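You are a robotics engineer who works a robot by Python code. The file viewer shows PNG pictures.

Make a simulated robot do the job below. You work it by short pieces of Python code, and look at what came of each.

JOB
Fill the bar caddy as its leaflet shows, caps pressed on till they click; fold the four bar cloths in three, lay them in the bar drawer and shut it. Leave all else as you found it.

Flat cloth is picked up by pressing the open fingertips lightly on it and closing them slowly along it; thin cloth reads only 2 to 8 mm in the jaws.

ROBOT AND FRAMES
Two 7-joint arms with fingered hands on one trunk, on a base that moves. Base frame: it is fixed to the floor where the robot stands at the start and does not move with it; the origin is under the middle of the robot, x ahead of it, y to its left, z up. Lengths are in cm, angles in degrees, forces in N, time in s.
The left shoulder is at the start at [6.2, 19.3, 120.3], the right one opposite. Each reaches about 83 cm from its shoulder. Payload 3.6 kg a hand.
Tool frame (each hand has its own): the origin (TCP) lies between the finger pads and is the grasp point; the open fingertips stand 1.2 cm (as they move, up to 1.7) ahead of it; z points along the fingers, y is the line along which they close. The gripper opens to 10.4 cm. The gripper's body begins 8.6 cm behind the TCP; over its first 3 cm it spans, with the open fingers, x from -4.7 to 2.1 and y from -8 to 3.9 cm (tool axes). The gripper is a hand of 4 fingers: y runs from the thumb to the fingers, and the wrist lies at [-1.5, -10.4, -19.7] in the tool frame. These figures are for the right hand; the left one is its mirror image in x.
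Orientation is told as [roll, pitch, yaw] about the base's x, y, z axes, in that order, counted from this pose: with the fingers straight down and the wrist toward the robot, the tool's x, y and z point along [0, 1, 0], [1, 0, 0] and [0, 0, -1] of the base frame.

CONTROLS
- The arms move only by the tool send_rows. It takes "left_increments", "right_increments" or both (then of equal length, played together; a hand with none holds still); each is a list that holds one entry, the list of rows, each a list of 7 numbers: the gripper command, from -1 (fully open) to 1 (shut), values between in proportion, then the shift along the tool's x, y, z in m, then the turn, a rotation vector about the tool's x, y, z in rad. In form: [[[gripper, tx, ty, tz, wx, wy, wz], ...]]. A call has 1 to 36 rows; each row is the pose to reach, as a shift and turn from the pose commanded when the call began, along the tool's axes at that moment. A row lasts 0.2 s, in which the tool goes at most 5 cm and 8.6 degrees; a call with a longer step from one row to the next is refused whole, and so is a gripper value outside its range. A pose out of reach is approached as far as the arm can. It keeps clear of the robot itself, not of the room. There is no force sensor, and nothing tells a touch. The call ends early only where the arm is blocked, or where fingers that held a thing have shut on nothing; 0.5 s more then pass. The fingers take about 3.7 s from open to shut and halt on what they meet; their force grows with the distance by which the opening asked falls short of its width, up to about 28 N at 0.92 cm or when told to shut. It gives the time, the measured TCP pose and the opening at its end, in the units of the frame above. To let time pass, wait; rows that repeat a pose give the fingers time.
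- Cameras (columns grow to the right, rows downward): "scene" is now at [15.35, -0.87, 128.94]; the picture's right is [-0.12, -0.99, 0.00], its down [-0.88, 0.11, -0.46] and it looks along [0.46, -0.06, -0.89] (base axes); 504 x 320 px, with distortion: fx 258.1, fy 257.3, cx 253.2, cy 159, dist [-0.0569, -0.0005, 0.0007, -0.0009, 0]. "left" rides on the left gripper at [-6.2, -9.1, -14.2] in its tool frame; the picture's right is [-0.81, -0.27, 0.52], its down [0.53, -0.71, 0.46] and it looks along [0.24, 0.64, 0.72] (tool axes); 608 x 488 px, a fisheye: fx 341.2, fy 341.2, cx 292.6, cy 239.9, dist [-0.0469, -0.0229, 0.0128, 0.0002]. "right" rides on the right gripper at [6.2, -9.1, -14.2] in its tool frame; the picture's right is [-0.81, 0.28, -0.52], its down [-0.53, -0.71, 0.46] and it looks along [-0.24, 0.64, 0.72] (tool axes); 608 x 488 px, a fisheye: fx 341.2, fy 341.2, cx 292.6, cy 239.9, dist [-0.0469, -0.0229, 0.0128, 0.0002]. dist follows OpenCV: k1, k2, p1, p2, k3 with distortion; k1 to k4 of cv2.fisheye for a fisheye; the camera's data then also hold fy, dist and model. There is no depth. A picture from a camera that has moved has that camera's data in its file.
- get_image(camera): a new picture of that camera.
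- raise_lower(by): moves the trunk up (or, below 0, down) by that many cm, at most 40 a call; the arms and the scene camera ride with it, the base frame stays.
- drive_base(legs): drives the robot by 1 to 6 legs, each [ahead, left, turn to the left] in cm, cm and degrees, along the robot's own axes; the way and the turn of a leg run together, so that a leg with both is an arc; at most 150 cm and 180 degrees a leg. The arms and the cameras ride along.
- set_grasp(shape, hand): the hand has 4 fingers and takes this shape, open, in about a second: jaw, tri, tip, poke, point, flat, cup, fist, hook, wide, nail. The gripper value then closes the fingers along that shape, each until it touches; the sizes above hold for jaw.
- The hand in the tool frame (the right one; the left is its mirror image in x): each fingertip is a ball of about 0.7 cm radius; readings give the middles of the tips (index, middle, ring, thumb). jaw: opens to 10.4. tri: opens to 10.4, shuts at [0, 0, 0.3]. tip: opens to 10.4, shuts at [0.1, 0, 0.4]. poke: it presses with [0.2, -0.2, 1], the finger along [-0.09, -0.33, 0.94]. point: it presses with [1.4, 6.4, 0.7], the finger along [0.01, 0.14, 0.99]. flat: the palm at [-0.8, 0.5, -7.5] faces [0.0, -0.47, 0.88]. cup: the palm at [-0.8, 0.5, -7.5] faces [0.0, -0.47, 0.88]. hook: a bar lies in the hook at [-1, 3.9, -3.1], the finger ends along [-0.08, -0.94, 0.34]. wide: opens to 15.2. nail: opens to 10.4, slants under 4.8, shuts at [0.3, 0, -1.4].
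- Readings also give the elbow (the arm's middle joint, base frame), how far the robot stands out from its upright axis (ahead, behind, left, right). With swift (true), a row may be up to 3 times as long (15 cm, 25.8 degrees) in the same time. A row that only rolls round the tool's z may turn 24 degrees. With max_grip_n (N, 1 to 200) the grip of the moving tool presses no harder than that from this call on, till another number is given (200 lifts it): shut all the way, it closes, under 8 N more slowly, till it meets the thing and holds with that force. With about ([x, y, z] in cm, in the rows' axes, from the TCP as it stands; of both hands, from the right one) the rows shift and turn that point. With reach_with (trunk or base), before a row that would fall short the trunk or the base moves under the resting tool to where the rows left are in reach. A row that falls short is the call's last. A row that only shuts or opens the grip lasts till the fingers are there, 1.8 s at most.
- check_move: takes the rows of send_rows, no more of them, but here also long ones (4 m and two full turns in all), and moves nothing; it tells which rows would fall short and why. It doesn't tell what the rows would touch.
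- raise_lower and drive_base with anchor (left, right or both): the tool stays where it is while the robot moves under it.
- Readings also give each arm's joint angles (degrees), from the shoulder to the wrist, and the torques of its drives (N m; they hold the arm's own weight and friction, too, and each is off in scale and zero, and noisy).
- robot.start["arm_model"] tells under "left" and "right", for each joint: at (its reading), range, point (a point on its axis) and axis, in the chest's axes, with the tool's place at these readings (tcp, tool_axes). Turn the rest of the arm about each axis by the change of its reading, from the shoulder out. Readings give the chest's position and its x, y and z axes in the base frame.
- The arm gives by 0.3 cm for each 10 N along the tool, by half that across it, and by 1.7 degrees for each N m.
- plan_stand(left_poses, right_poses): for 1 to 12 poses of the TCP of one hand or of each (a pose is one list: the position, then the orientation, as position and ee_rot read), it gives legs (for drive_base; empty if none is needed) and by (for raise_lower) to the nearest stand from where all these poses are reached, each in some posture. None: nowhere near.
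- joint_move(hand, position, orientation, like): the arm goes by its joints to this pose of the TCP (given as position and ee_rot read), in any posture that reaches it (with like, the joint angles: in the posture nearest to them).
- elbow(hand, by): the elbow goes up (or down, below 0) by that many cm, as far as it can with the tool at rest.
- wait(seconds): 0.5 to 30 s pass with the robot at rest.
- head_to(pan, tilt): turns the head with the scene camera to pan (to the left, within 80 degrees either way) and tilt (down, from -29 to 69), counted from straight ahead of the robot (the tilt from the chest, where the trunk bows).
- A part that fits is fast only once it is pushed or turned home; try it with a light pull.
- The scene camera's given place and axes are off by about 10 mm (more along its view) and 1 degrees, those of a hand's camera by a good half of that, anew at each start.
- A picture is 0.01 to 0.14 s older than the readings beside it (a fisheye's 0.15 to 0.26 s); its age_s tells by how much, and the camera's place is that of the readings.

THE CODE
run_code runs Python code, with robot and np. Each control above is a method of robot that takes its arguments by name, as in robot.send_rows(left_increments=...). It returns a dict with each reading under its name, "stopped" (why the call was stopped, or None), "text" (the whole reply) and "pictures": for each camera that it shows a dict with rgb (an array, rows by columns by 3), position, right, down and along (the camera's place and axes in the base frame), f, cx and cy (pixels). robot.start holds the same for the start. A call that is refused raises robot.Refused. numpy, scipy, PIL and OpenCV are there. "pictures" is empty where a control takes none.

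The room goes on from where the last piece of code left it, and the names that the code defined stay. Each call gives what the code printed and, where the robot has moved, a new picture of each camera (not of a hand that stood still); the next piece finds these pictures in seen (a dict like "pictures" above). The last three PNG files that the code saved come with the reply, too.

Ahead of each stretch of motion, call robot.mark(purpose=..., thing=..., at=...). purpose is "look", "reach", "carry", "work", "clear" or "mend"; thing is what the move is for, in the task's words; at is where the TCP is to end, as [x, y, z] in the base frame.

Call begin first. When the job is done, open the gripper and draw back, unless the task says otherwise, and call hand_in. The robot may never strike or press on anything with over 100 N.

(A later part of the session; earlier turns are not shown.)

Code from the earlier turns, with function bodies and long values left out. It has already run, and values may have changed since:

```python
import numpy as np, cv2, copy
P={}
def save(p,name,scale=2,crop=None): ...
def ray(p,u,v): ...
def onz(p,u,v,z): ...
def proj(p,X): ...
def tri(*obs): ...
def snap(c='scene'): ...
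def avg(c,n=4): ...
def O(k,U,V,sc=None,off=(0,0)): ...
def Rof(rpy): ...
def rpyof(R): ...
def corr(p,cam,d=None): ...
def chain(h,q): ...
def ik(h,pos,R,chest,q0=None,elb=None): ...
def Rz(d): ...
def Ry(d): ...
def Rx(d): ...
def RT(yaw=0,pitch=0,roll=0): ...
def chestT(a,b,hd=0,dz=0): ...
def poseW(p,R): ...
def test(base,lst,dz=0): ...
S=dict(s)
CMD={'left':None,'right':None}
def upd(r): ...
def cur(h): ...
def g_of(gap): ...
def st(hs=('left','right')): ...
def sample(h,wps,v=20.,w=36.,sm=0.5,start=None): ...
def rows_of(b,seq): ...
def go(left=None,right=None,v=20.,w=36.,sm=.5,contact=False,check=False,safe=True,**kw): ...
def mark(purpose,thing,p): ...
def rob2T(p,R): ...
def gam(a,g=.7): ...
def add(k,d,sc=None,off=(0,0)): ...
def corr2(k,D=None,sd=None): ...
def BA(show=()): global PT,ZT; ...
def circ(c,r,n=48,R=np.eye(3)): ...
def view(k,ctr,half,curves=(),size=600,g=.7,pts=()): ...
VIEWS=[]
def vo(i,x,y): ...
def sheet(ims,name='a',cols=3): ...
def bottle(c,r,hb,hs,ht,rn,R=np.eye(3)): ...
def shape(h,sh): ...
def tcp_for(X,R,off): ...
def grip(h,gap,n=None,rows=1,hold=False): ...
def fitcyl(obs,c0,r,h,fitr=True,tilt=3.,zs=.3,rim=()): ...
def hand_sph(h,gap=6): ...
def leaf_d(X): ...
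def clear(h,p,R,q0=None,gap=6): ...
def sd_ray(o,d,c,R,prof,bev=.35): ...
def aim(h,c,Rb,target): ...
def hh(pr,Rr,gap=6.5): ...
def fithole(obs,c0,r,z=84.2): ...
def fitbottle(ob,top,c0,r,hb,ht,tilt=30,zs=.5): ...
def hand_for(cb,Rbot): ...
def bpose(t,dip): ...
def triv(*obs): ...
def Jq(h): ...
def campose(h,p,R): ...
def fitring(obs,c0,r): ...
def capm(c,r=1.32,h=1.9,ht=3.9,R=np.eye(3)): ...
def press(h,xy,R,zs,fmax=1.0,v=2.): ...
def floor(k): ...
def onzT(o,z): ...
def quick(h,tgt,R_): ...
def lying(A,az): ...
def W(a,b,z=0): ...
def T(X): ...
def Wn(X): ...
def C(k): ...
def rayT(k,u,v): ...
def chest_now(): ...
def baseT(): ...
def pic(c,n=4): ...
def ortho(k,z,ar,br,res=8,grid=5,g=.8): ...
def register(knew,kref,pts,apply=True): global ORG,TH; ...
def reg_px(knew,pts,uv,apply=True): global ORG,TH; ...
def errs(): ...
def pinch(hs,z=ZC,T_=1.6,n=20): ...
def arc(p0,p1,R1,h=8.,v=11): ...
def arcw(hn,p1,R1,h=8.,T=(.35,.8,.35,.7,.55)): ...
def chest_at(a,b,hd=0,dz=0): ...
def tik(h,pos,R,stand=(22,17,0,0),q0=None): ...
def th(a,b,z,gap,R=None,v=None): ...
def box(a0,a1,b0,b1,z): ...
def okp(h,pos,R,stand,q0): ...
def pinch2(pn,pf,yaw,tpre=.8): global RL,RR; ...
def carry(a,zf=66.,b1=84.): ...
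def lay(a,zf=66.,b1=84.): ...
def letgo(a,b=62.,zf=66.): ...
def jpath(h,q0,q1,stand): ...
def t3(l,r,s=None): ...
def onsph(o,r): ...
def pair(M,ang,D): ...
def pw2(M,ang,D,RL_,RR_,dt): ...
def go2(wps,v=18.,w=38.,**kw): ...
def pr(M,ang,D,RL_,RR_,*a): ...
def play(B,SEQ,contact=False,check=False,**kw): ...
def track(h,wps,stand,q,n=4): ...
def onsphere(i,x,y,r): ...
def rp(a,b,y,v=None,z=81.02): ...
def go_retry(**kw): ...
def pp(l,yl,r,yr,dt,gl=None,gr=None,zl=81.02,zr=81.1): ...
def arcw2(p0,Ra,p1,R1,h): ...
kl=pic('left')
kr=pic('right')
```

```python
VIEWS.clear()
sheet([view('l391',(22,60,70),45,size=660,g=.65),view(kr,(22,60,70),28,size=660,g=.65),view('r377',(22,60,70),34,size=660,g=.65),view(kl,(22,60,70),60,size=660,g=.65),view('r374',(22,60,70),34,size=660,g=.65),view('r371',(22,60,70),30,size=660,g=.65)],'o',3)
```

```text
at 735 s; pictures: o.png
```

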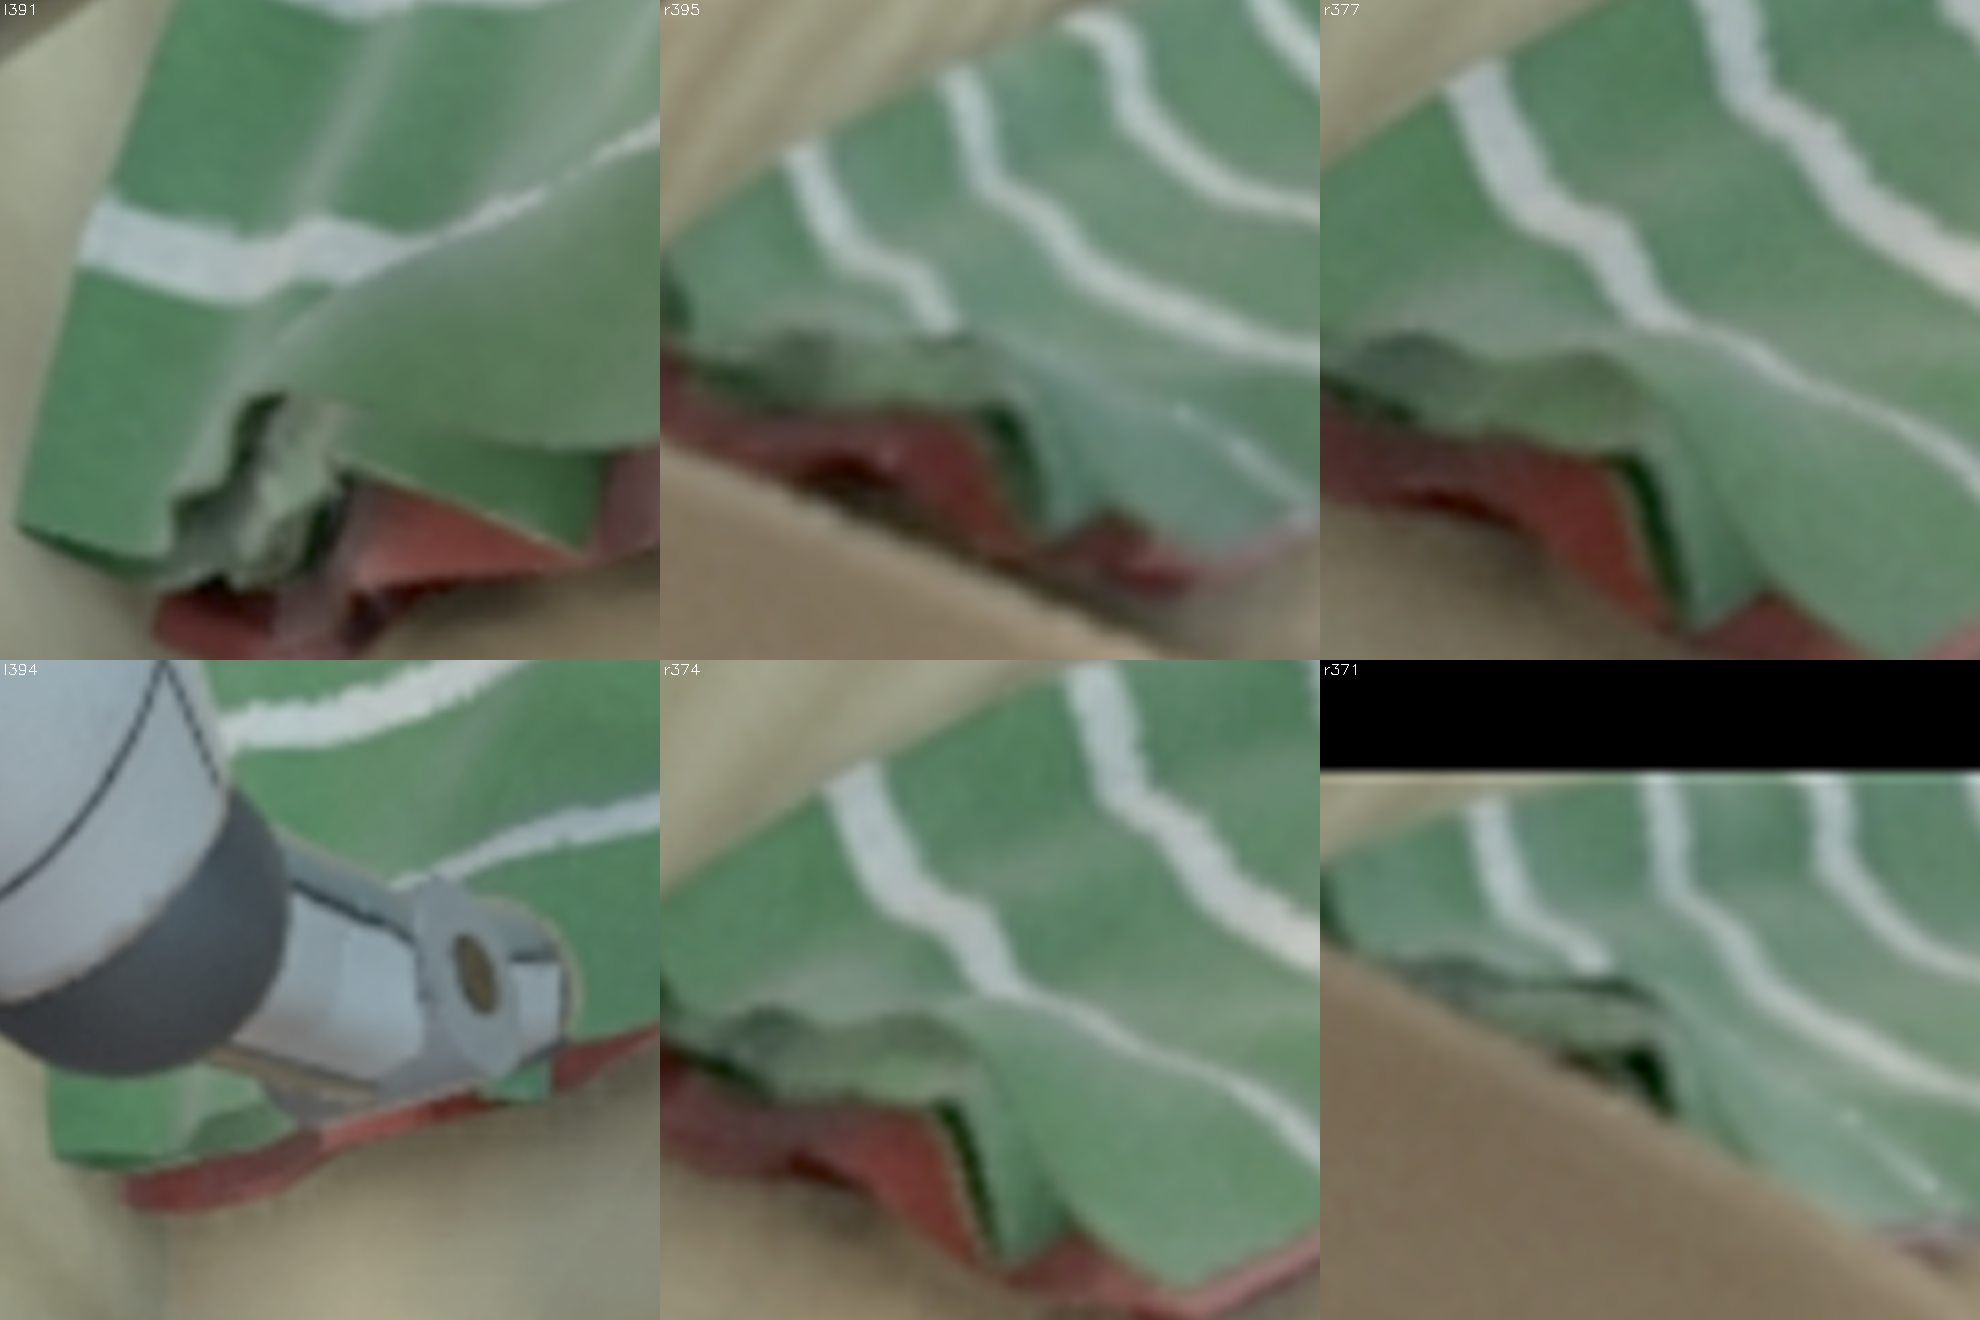

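```python
print('crest',triv(vo(0,330,400),vo(2,320,385)))
print('green s5 left end',triv(vo(0,95,230),vo(1,148,155),vo(2,155,78)))
VIEWS.clear();view(kl,(304,280),244,size=980);view(kr,(30,72,70),90,size=980)
print('yellow far corner',triv(vo(0,684,156),vo(1,838,512)),'near corner',triv(vo(0,882,490),vo(1,700,765)))
print(S['stands out'],baseT())
print([k for k in P if k.startswith('s')][:12])
```

```text
crest (array([22.82, 58.8 , 70.22]), [0.0, 0.0])
green s5 left end (array([16.42, 62.21, 70.68]), [0.15, 0.1, 0.05])
yellow far corner (array([42.89, 85.72, 70.31]), [0.13, 0.13]) near corner (array([43.33, 58.59, 70.84]), [0.37, 0.37])
[41.0, 26.0, 44.0, 49.0] (array([14.8 , 19.09]), np.float64(0.01979469755874419))
['s10', 's14', 's17', 's22', 's26', 's40', 's43', 's45', 's48', 's54', 's67', 's70']
at 735 s; pictures: none, as the robot has not moved
```

```python
def has(k,pt):
    p=C(k);X=Wn(np.array([pt]))[0]-p['position']
    if X@p['along']<.4*np.linalg.norm(X): return False
    u=proj(p,Wn(np.array([pt])))[0];h,w=p['rgb'].shape[:2]
    return 10<u[0]<w-10 and 10<u[1]<h-10
ok=[]
for k in P:
    try:
        if has(k,(47,69,71)): ok.append(k)
    except Exception as ex: pass
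print(ok[:60])
VIEWS.clear()
sheet([view(k,(47,69,71),110,size=330) for k in ok[:24]],'o',6)
```

```text
['0scene', '0right', '0left', '1', '3', 'r35', 'r37', 'r46', 'r49', 'r51', 'r53', 'r55', 'r57', 'r59', 'r61', 'r63', 'r65', 'l66', 'r69', 'r72', 'r74', 'r77', 'r78', 'r79', 'r81', 'r83', 'r95', 'r102', 'r103', 'r105', 'r107', 'r109', 'r110', 'r111', 'r112', 'r115', 'r118', 'r121', 's123', 'r125', 'r127', 'r129', 'r131', 'r133', 's134', 'r136', 'r138', 's139', 'r141', 'r142', 'r144', 's146', 's147', 's148', 'r150', 's151', 'r153', 's154', 'r156', 's157']
at 735 s; pictures: o.png
```

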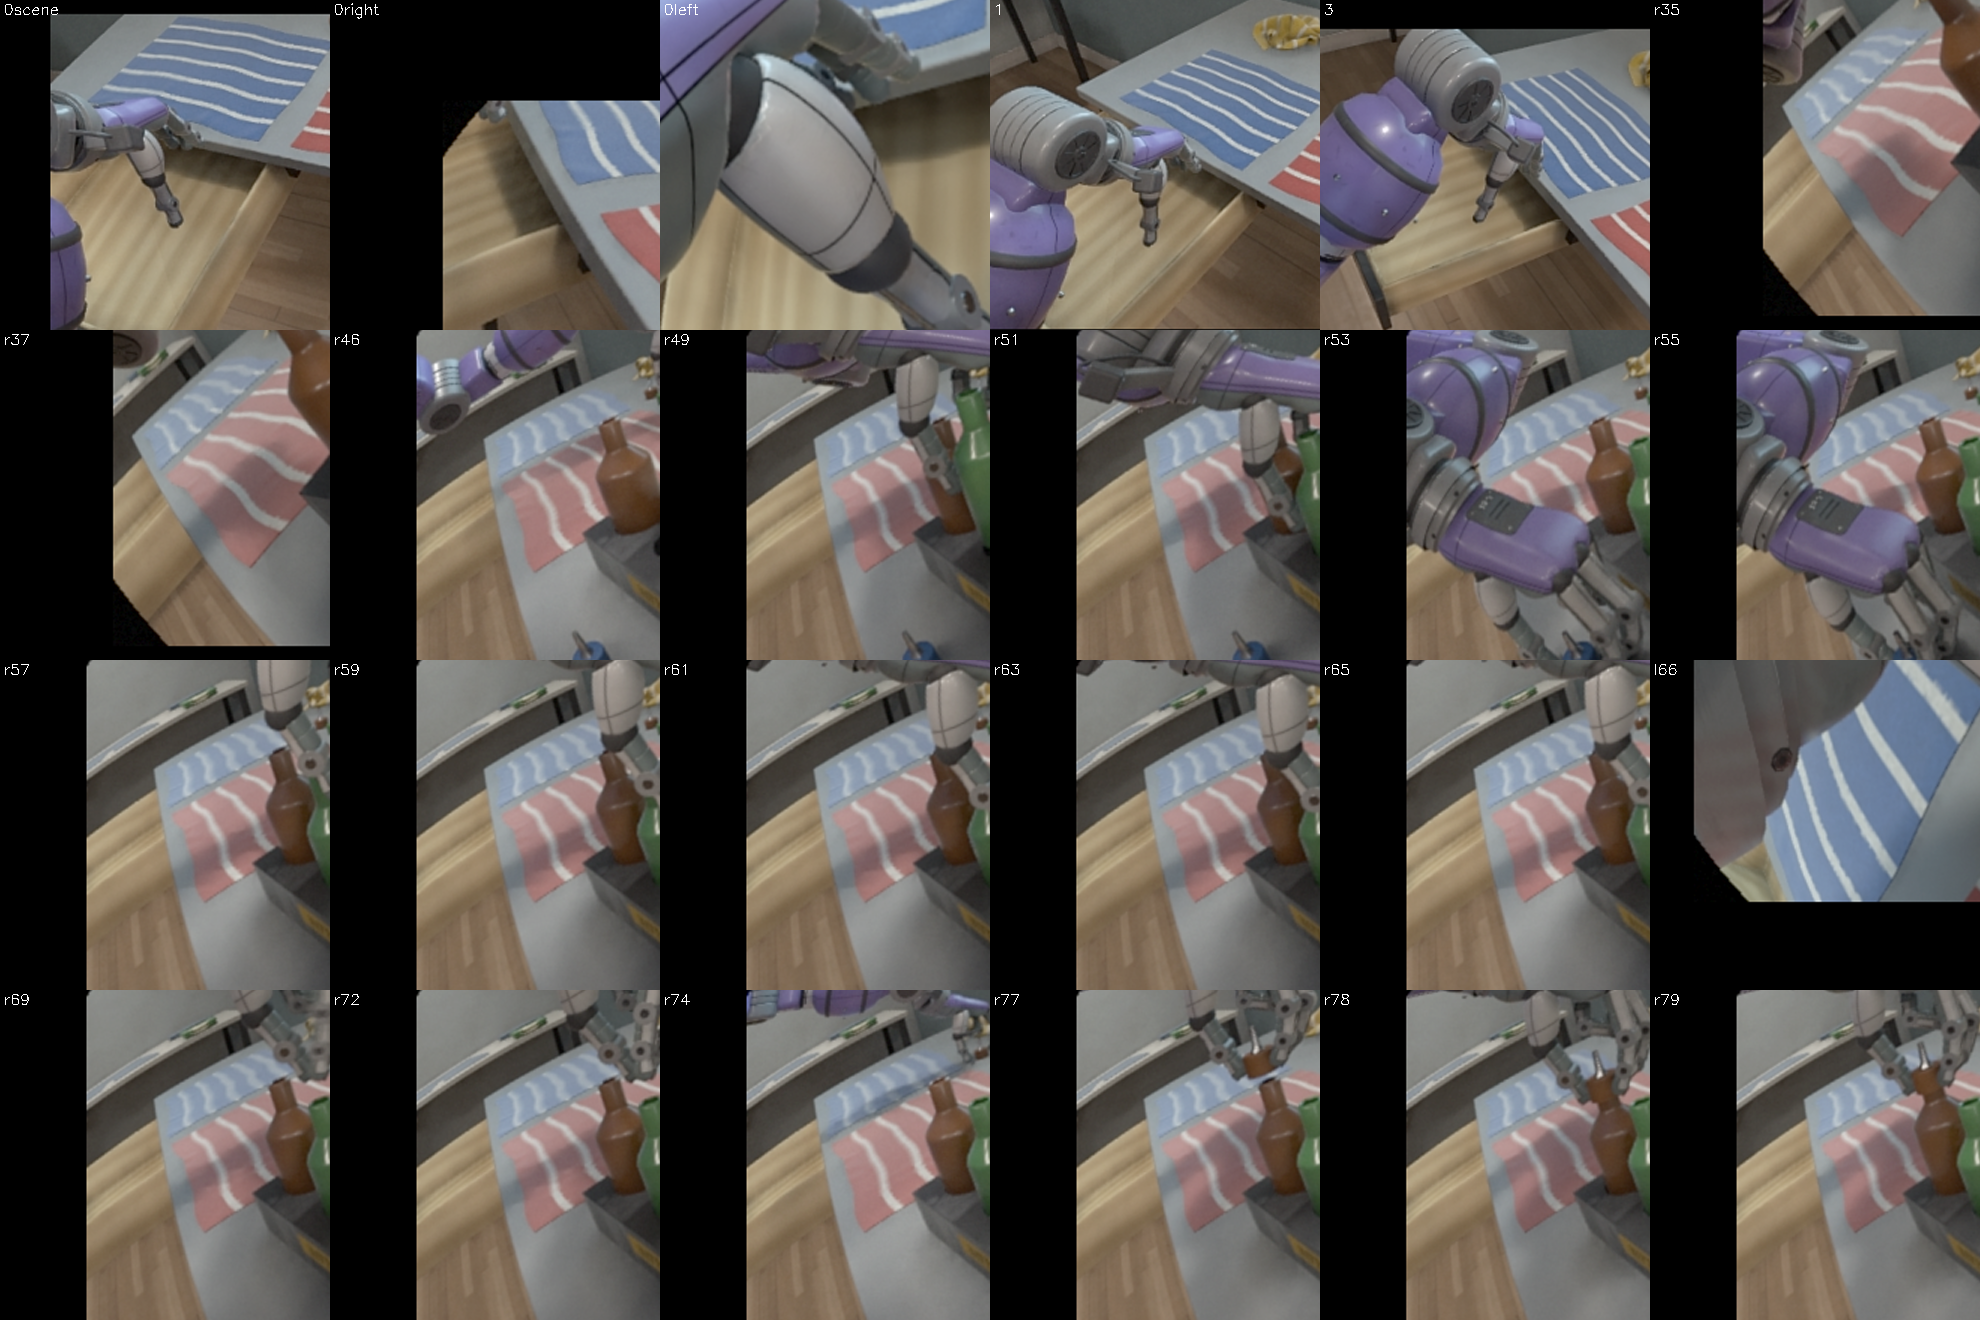

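```python
VIEWS.clear()
sheet([view('l379',(51,43,70),90,size=660,g=.45),view('l382',(51,43,70),90,size=660,g=.45),view('0scene',(50,43,70),30,size=660,g=.5),view('r368',(13,46,70),60,size=660,g=.55),view('3',(13,46,70),60,size=660,g=.55),view('r344',(13,46,70),70,size=660,g=.55) if has('r344',(13,46,70)) else view('r353' if 'r353' in P else 'r347',(13,46,70),60,size=660,g=.55)],'o',3)
```

```text
at 735 s; pictures: o.png
```

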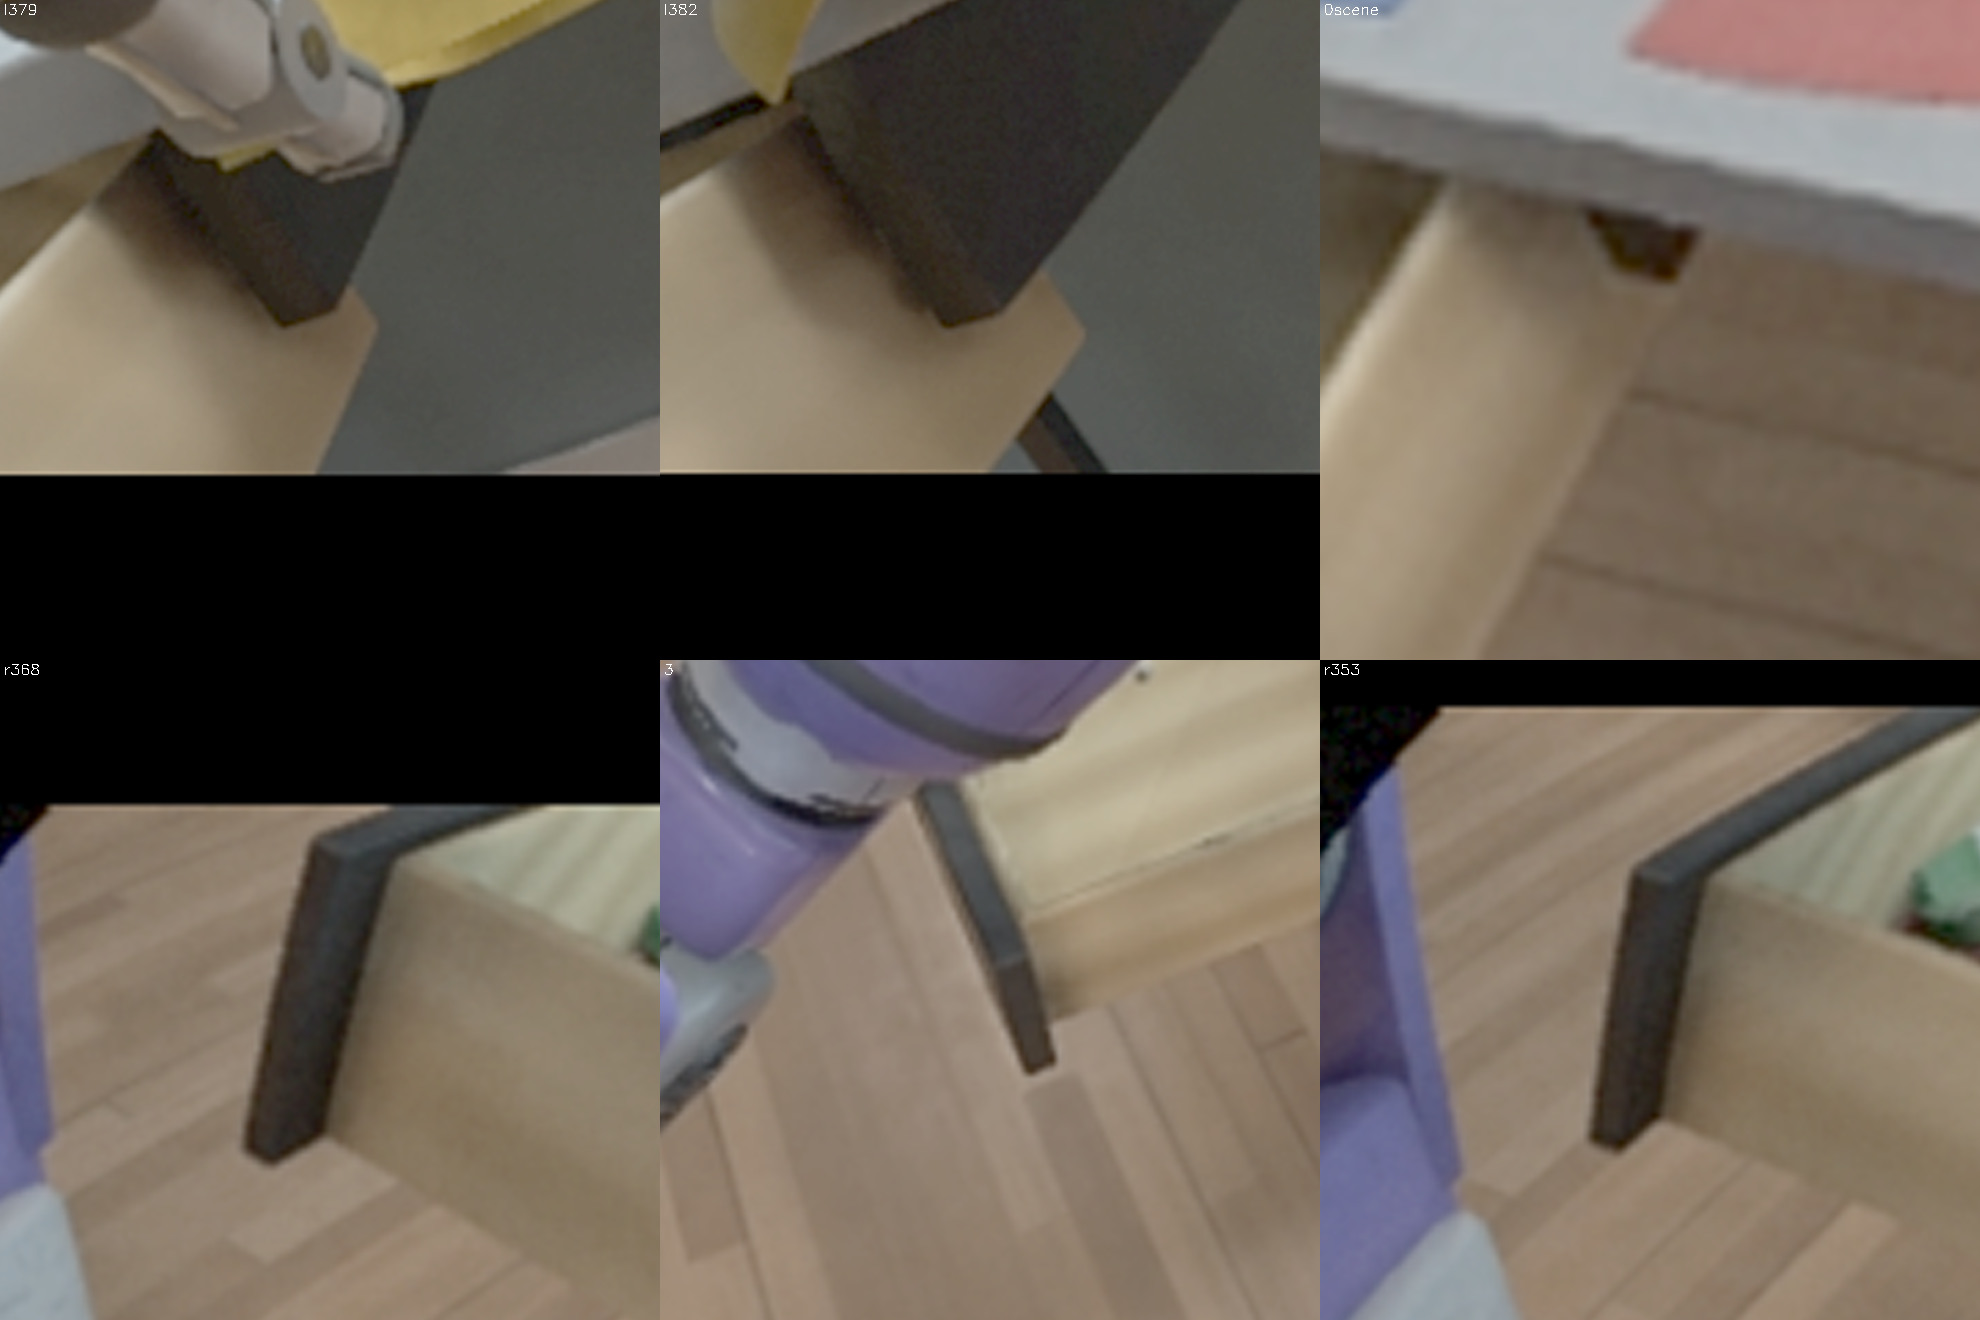

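```python
print('housing bottom outer',triv(vo(0,335,311),vo(1,342,310),vo(2,355,280)))
print('housing bottom inner',triv(vo(0,283,326),vo(1,287,326),vo(2,300,270)))
print('housing top (l382 only)');o_,d_=rayT(*vo(1,175,55));print(o_+d_*(77-o_[2])/d_[2])
print('panel top outer',triv(vo(3,313,182),vo(4,333,305),vo(5,313,210)))
print('panel top inner',triv(vo(3,342,200),vo(4,364,295),vo(5,342,222)))
print('panel bot outer',triv(vo(3,245,490),vo(4,371,415),vo(5,270,481)))
print('panel bot inner',triv(vo(3,271,505),vo(4,396,403),vo(5,297,491)))
stand=(-12,19.1,0,0)
for R_,nm in ((RT(0,-70),'p70'),(RT(0,-50),'p50'),(RT(10,-60),'y10')):
    print(nm);track('left',[((8,50,71),R_),((8,50,71),R_),((28,50,71),R_),((48.5,50,71),R_)],stand,np.array([-10,22,-20,110,-60,-30,90.]))
```

```text
housing bottom outer (array([51.52, 42.88, 70.21]), [0.02, 0.06, 0.06])
housing bottom inner (array([51.41, 44.33, 70.29]), [0.07, 0.08, 0.09])
housing top (l382 only)
[50.32 42.09 77.  ]
panel top outer (array([13.21, 43.42, 75.95]), [0.09, 0.13, 0.05])
panel top inner (array([14.57, 43.4 , 75.86]), [0.09, 0.13, 0.06])
panel bot outer (array([13.41, 43.21, 65.7 ]), [0.02, 0.06, 0.05])
panel bot inner (array([14.71, 43.24, 65.74]), [0.03, 0.1, 0.06])
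p70
[ 8. 50. 71.] e 18.2 marg 33(j4) q [-33.  25.   1. 111. -60. -15.  85.] elb [-28.  51. 107.] wr [-4. 48. 90.]
[28. 50. 71.] e 1.6 marg 19(j4) q [ 20.  10.  15.  21. -13.  79.  15.] elb [-4. 44. 97.] wr [ 5. 51. 70.]
[48. 50. 71.] e 7.2 marg 19(j4) q [ 42.   4.  45.  21. -52.  54.  20.] elb [  7.  42. 100.] wr [23. 49. 78.]
p50
[ 8. 50. 71.] e 11.1 marg 32(j1) q [-34.  27.  -1. 108. -75. -15. 101.] elb [-28.  52. 107.] wr [-6. 49. 89.]
[28. 50. 71.] e 7.5 marg 48(j2) q [ -4.  25.  -6.  89. -75.  -9. 100.] elb [-16.  51.  99.] wr [10. 50. 85.]
[48. 50. 71.] e 7.8 marg 44(j2) q [ 33.  21. -18.  54. -75.  -7. 102.] elb [  3.  48. 100.] wr [28. 49. 86.]
y10
[ 8. 50. 71.] e 14.8 marg 33(j1) q [-33.  26.   1. 110. -60. -16.  89.] elb [-28.  52. 107.] wr [-5. 49. 90.]
[28. 50. 71.] e 11.1 marg 49(j2) q [ -4.  26.  -8.  92. -60. -17.  89.] elb [-15.  51. 100.] wr [10. 48. 87.]
[48. 50. 71.] e 4.5 marg 18(j4) q [41.  6. 16. 20. -9. 44.  4.] elb [  7.  42. 100.] wr [25. 47. 78.]
at 735 s; pictures: none, as the robot has not moved
```

```python
def HS(t): return Ry(-(90-t))@RT(90,0)
print(np.round(HS(30),2))
for ba_ in (0,-3):
  for t in (30,38):
    stand=(ba_,19.1,0,0);print(ba_,t)
    d=ba_-14.8
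    track('left',[((31+d,57,82),RT(100,-8)),((8,57,82),HS(65)),((6,55,76),HS(t+10)),((9,54,70.5),HS(t)),((28,54,70.5),HS(t)),((48.8,54,70.5),HS(t))],stand,np.array(S['left_joint angles'],float),n=8)
```

```text
[[-0.5   0.    0.87]
 [ 0.    1.    0.  ]
 [-0.87  0.   -0.5 ]]
0 30
[ 8. 57. 82.] e 0.0 marg 10(j1) q [-56.   5.  17. 132. -31. -43. 121.] elb [-25.  41. 115.] wr [-2. 47. 99.]
[ 6. 55. 76.] e 0.0 marg 0(j2) q [-40. -23.  37. 102. -20.  15. 102.] elb [-20.  27. 109.] wr [-10.  45.  88.]
[ 9. 54. 70.] e 0.0 marg 2(j2) q [-25. -21.  43.  79. -17.  33.  97.] elb [-15.  29. 103.] wr [-9. 44. 79.]
[28. 54. 70.] e 0.0 marg 1(j2) q [ -4. -22.  43.  83. -21.  14.  88.] elb [-5. 28. 98.] wr [10. 44. 79.]
[49. 54. 70.] e 0.0 marg 5(j2) q [ 33. -18.  61.  56. -27.  13.  69.] elb [14. 31. 98.] wr [31. 44. 79.]
0 38
[ 8. 57. 82.] e 0.0 marg 10(j1) q [-56.   5.  17. 132. -31. -43. 121.] elb [-25.  41. 115.] wr [-2. 47. 99.]
[ 6. 55. 76.] e 0.0 marg 0(j2) q [-42. -23.  35. 108. -37.   4. 115.] elb [-20.  27. 110.] wr [-8. 45. 90.]
[ 9. 54. 70.] e 0.0 marg 1(j2) q [-28. -22.  41.  88. -19.  21.  95.] elb [-16.  28. 104.] wr [-7. 44. 81.]
[28. 54. 70.] e 0.0 marg 0(j2) q [ -5. -23.  41.  90. -24.   2.  86.] elb [-5. 27. 99.] wr [12. 44. 81.]
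[49. 54. 70.] e 0.0 marg 1(j2) q [ 39. -22.  71.  63. -65.   6.  91.] elb [ 16.  28. 100.] wr [32. 44. 81.]
-3 30
[ 8. 57. 82.] e 0.0 marg 11(j4) q [-51.   7.  16. 133. -28. -49. 118.] elb [-27.  42. 113.] wr [-2. 47. 99.]
[ 6. 55. 76.] e 0.0 marg 0(j2) q [-37. -23.  36. 104. -22.  10. 102.] elb [-22.  27. 108.] wr [-10.  45.  88.]
[ 9. 54. 70.] e 0.0 marg 2(j2) q [-22. -21.  43.  81. -18.  29.  97.] elb [-16.  28. 103.] wr [-9. 44. 79.]
[28. 54. 70.] e 0.0 marg 1(j2) q [  1. -22.  44.  81. -23.  12.  87.] elb [-6. 28. 98.] wr [10. 44. 79.]
[49. 54. 70.] e 0.0 marg 8(j2) q [ 40. -15.  66.  48. -28.  16.  63.] elb [14. 32. 99.] wr [31. 44. 79.]
-3 38
[ 8. 57. 82.] e 0.0 marg 11(j4) q [-51.   7.  16. 133. -28. -49. 118.] elb [-27.  42. 113.] wr [-2. 47. 99.]
[ 6. 55. 76.] e 0.0 marg 3(j2) q [-40. -20.  31. 110. -56.  -3. 133.] elb [-23.  29. 109.] wr [-8. 45. 90.]
[ 9. 54. 70.] e 0.0 marg 0(j2) q [-25. -23.  40.  90. -20.  17.  94.] elb [-17.  28. 104.] wr [-7. 44. 81.]
[28. 54. 70.] e 0.0 marg 0(j2) q [  0. -23.  42.  88. -76.  -0. 135.] elb [-6. 27. 98.] wr [12. 44. 82.]
[49. 54. 70.] e 0.0 marg 14(j2) q [ 29.  -9.  33.  55. -96. -18. 155.] elb [10. 35. 97.] wr [32. 44. 81.]
at 735 s; pictures: none, as the robot has not moved
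```

```python
def hand_ext(R):
    pts=np.array([(x,y,z) for x,y,z in [(-.6,.7,.4),(1.1,.7,.4),(2.7,.8,0),(0,-.8,.3),(-.6,3.2,-2),(2.8,3.2,-2),(-2.4,4.1,-6),(4.7,4.1,-6),(-2.4,3.9,-9),(4.7,3.9,-9),(-6.2,-9.1,-14.2)]])
    return pts@R.T
for nm,R_ in (('RT(0,-65)',RT(0,-65)),('roll30',Rx(-30)@RT(0,-62)),('roll45',Rx(-45)@RT(0,-62)),('r45t',Ry(18)@Rx(-45)@RT(0,-70)),('r60t',Ry(25)@Rx(-60)@RT(0,-80))):
    E=hand_ext(R_);print(nm,'z',np.round(R_[:,2],2),'y',np.round(R_[:,1],2),'wrist',np.round(R_@[1.5,-10.4,-19.7],1),'ext',np.round(E[[0,2,3,4,6,8]][:,[0,2]],1).tolist())
    for ba_,dz in ((-4,0),(-4,-6),(-6,-12)):
        out=[]
        for a_ in (9,28,49):
            q,e,pts=ik('left',np.array((a_,55,70.5)),R_,chest_at(ba_,19.1,0,dz),[a_-30,20,-10,85,-100,-40,130]);out.append(f'e{e:.0f} {np.round(q).astype(int).tolist()}')
        print('   ',ba_,dz,*out)
```

```text
RT(0,-65) z [ 0.91  0.   -0.42] y [0.42 0.   0.91] wrist [-22.2   1.5  -1.1] ext [[0.7, 0.5], [0.3, 0.7], [-0.1, -0.9], [-0.5, 3.7], [-3.7, 6.3], [-6.5, 7.3]]
    -4 0 e12 [-2, 51, -81, 74, -96, -101, 130] e14 [4, 53, -62, 77, -86, -77, 130] e16 [20, 38, -41, 59, -86, -44, 130]
    -4 -6 e0 [-3, 44, -79, 52, -101, -112, 172] e0 [8, 44, -58, 58, -111, -84, 172] e11 [23, 44, -47, 71, -81, -47, 130]
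    -6 -12 e0 [-33, 44, -25, 77, -131, -88, 172] e0 [-10, 45, -26, 79, -125, -65, 169] e8 [24, 46, -43, 78, -81, -43, 130]
roll30 z [ 0.88 -0.23 -0.41] y [0.47 0.44 0.76] wrist [-22.3   1.3  -0.7] ext [[0.7, 0.7], [0.4, -0.7], [-0.1, -0.7], [-0.3, 3.6], [-3.4, 6.8], [-6.1, 7.8]]
    -4 0 e17 [-39, 10, 17, 106, -86, -1, 135] e0 [18, 14, 41, 11, -36, 85, 51] e6 [22, 8, 23, 48, -28, 34, 56]
    -4 -6 e16 [-45, 5, 13, 117, -99, -13, 130] e10 [-21, 25, -1, 101, -95, -25, 144] e9 [14, 24, -1, 76, -75, -5, 130]
    -6 -12 e0 [-25, -5, 45, 79, -28, 71, 73] e0 [-4, -3, 41, 80, -43, 52, 79] e0 [30, 5, 39, 49, -51, 47, 70]
roll45 z [ 0.88 -0.33 -0.33] y [0.47 0.62 0.62] wrist [-22.3   1.1  -1. ] ext [[0.7, 0.7], [0.4, -1.4], [-0.1, -0.6], [-0.3, 3.1], [-3.4, 6.2], [-6.1, 7.1]]
    -4 0 e18 [-41, 21, 10, 106, -76, -9, 130] e0 [19, 15, 42, 8, -34, 84, 64] e5 [28, 7, 31, 36, -34, 42, 69]
    -4 -6 e16 [-44, 9, 17, 115, -83, -5, 130] e0 [2, 1, 43, 59, -38, 62, 82] e1 [38, 11, 44, 18, -45, 60, 68]
    -6 -12 e0 [-24, -5, 46, 78, -29, 70, 88] e0 [-4, -3, 41, 80, -42, 50, 92] e0 [30, 5, 38, 48, -49, 45, 83]
r45t z [ 0.82 -0.24 -0.52] y [0.53 0.66 0.53] wrist [-22.   -1.1   3.8] ext [[0.8, 0.6], [-0.2, -1.4], [-0.2, -0.6], [0.2, 3.1], [-2.2, 6.9], [-4.8, 8.3]]
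    -4 0 e13 [-39, 11, 15, 104, -82, -5, 130] e0 [3, -2, 44, 57, -43, 51, 78] e1 [38, 9, 46, 18, -45, 46, 61]
    -4 -6 e0 [-24, -8, 46, 75, -34, 61, 84] e0 [-5, -6, 41, 79, -48, 40, 91] e0 [27, 1, 40, 51, -55, 33, 83]
    -6 -12 e0 [-30, -11, 45, 94, -37, 51, 93] e7 [-28, 29, 4, 104, -87, -24, 160] e4 [14, 22, 1, 74, -95, -10, 160]
r60t z [ 0.86 -0.15 -0.49] y [0.37 0.85 0.37] wrist [-21.2  -5.2   4.7] ext [[0.8, 0.5], [-0.7, -1.8], [-0.0, -0.4], [-0.3, 2.7], [-2.8, 6.4], [-5.4, 7.8]]
    -4 0 e0 [-16, -10, 49, 61, -31, 58, 85] e0 [4, -11, 49, 65, -44, 40, 87] e0 [42, 7, 60, 11, -42, 45, 57]
    -4 -6 e0 [-24, -16, 49, 83, -35, 50, 95] e0 [-4, -15, 44, 86, -51, 30, 100] e4 [15, 11, 6, 68, -87, -15, 155]
    -6 -12 e0 [-30, -19, 45, 101, -38, 40, 102] e0 [-9, -13, 36, 101, -62, 17, 116] e0 [17, 19, -4, 74, -83, -22, 161]
at 735 s; pictures: none, as the robot has not moved
```

```python
stand=(-10,19.1,0,0)
track('left',[((6.2,57,82),RT(100,-8)),((0,55,83),RT(50,-8)),((-2,52,78),RT(8,-10)),((-1,52,69),RT(5,-10)),((20,52,69),RT(5,-10)),((39,52,69),RT(5,-10))],stand,np.array(S['left_joint angles'],float),n=8)
mark('reach','bar drawer',(-1,52,69))
upd(robot.drive_base(legs=[[-25,0,0]]));CMD['left']=None;CMD['right']=None
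upd(robot.head_to(pan=32,tilt=52))
st();print(baseT())
ks=pic('scene');kl=pic('left');kr=pic('right')
save(gam(P[ks]['rgb'],.7),'s',2.6)
```

```text
[ 0. 55. 83.] e 0.0 marg 7(j1) q [-59.  27.   7. 137. -38. -55.  98.] elb [-32.  52. 117.] wr [-10.  46. 101.]
[-2. 52. 78.] e 0.0 marg 3(j1) q [-63.  31.   8. 119. -87. -16. 123.] elb [-32.  54. 119.] wr [-16.  52.  96.]
[-1. 52. 69.] e 0.0 marg 21(j1) q [ -45.   36.   -7.   98. -104.  -21.  141.] elb [-27.  56. 112.] wr [-15.  52.  87.]
[20. 52. 69.] e 0.0 marg 49(j4) q [ -8.  50. -27.  95. -37. -25.  93.] elb [-13.  61. 107.] wr [ 6. 52. 87.]
[39. 52. 69.] e 0.0 marg 64(j4) q [ 35.  43. -52.  66.  -7. -20.  73.] elb [  3.  57. 104.] wr [25. 52. 87.]
left [ 6.12 56.97 81.97] ypr [100.   -8.3   0.1] gap 5.42 q [ -20.    9.    6.  130.  -34. -101.   95.] elb [-22.  44. 101.]
right [26.02 12.   91.05] ypr [80.   0.1  0. ] gap 6.94 q [  92.   52. -106.  118.   78.  -34.  -16.] elb [ 14. -23. 121.]
(array([-9.73, 19.38]), np.float64(-0.2802053024412565))
at 738 s; pictures: scene, right, left, s.png
```

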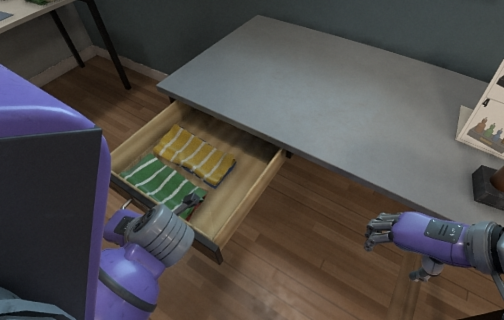

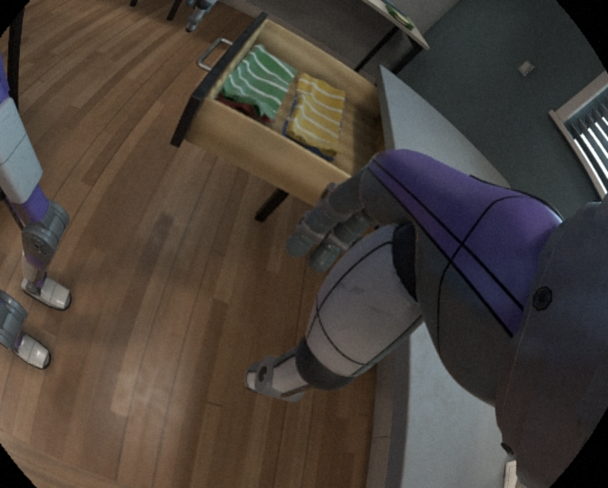

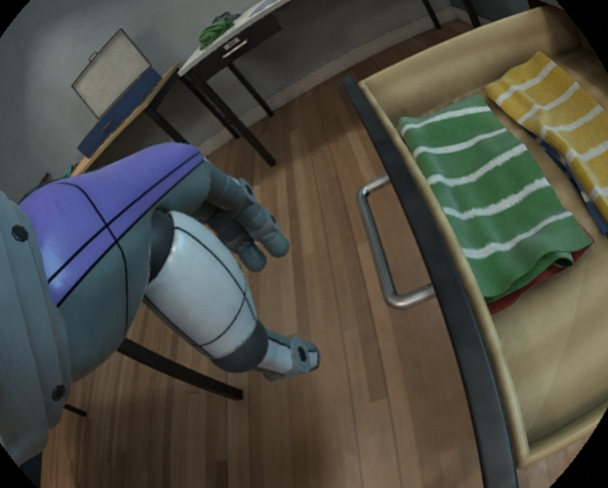

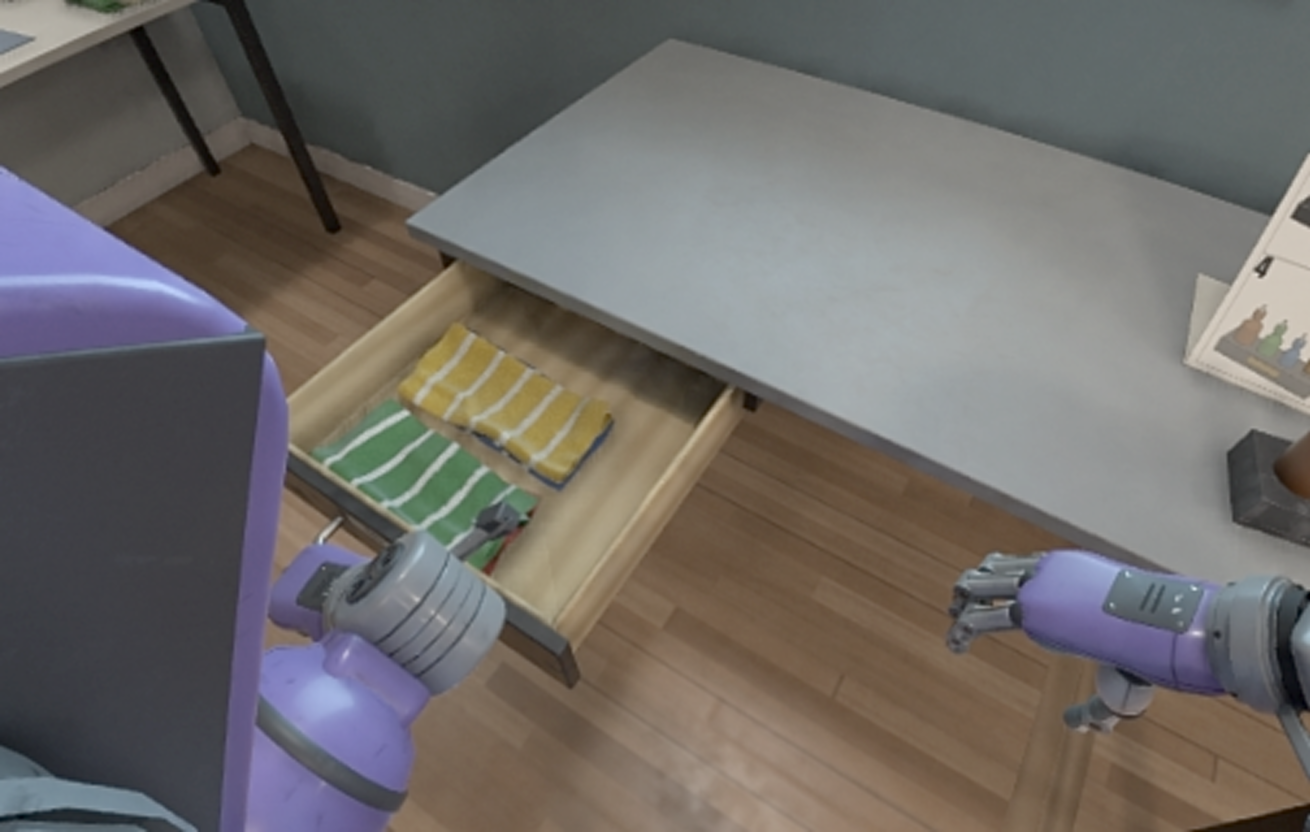

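```python
shape('left','flat');CMD['left']=None
F_=np.array(S['left_fingertips'])
for R_ in (RT(5,-10),RT(0,-12),RT(10,-10)): print(np.round(F_@R_.T,1).tolist())
print(go(left=[((1,53,77),RT(60,-8)),((-.8,51,70),RT(8,-10)),((38,51,70),RT(5,-10))],check=True))
```

```text
[[-1.1, 9.17, -2.01], [1.16, 9.97, -1.4], [3.17, 9.07, -1.71], [-4.63, 5.33, -4.52]]
[[8.7, -0.3, 3.6], [9.4, 2.0, 3.1], [8.3, 3.9, 3.3], [4.9, -4.2, 5.4]]
[[8.6, -1.1, 3.9], [9.5, 1.2, 3.4], [8.5, 3.2, 3.6], [4.3, -4.6, 5.5]]
[[8.7, 0.4, 3.6], [9.2, 2.8, 3.1], [8.0, 4.6, 3.3], [5.2, -3.8, 5.4]]
25 rows: every row is in reach
True
at 739 s; pictures: scene, left
```

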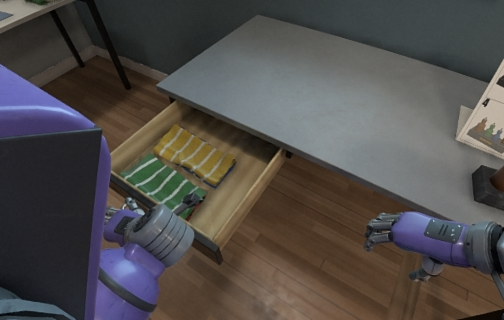

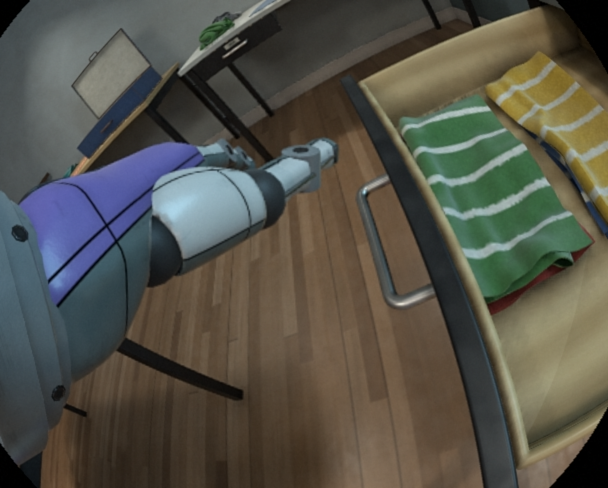

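```python
RF=RT(4,-10)
go(left=[((1.5,53.5,77),RT(58,-8),None,14),((1,51.5,67.6),RF,None,14)],sm=.4)
ks=pic('scene');kl=pic('left');kr=pic('right');VIEWS.clear()
sheet([view(kl,(304,244),260,size=980,g=.6),view(kr,(13,55,71),80,size=980,g=.6)],'o',2)
print(S['left_fingertips'],S['left_joint torques'])
```

```text
16 rows: every row is in reach
["left joints allow a turn about the tool's z of: [80.0, -110.0]"]
left [ 1.07 51.47 67.56] ypr [ 3.9 -9.9  0.1] gap 0.0 q [-38.  41. -16.  96. -93. -26. 135.] elb [-24.  58. 111.]
[[-1.2, 9.6, -2.32], [1.08, 10.58, -1.89], [3.23, 9.86, -2.37], [-3.95, 5.55, -4.66]] [-5.44, 6.53, 2.95, 4.29, -0.09, -0.6, 0.03]
at 744 s; pictures: scene, left, o.png
```

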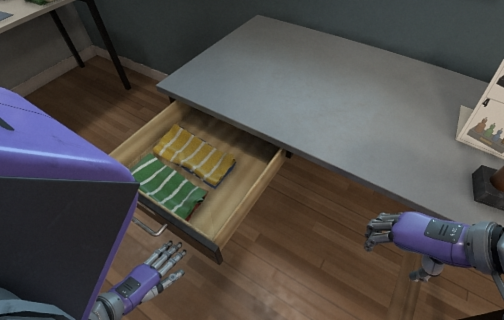

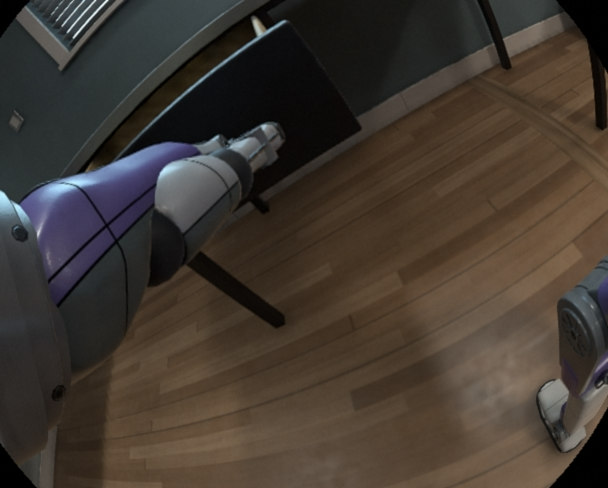

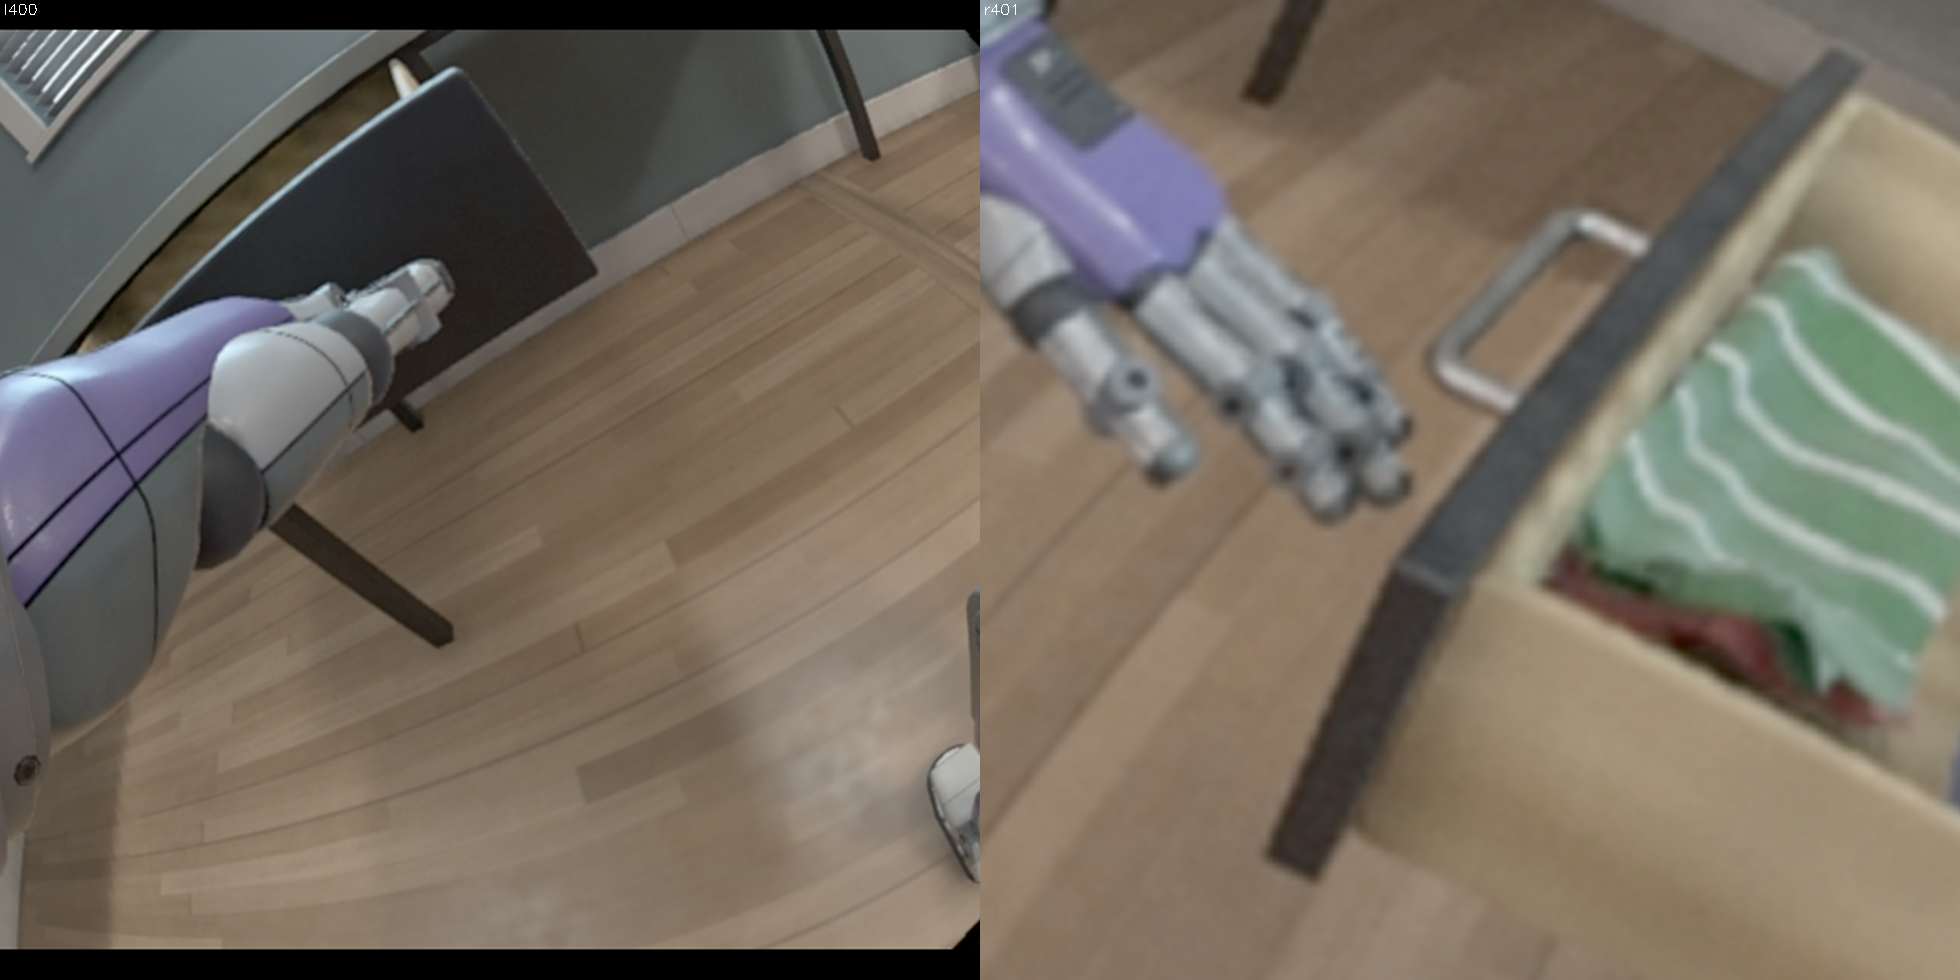

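```python
VIEWS.clear()
sheet([view('l397',(235,45),45,size=660,g=.6),view('l394',(192,75),45,size=660,g=.6),view(ks,(160,225),50,size=660,g=.5)],'o',3)
```

```text
at 744 s; pictures: o.png
```

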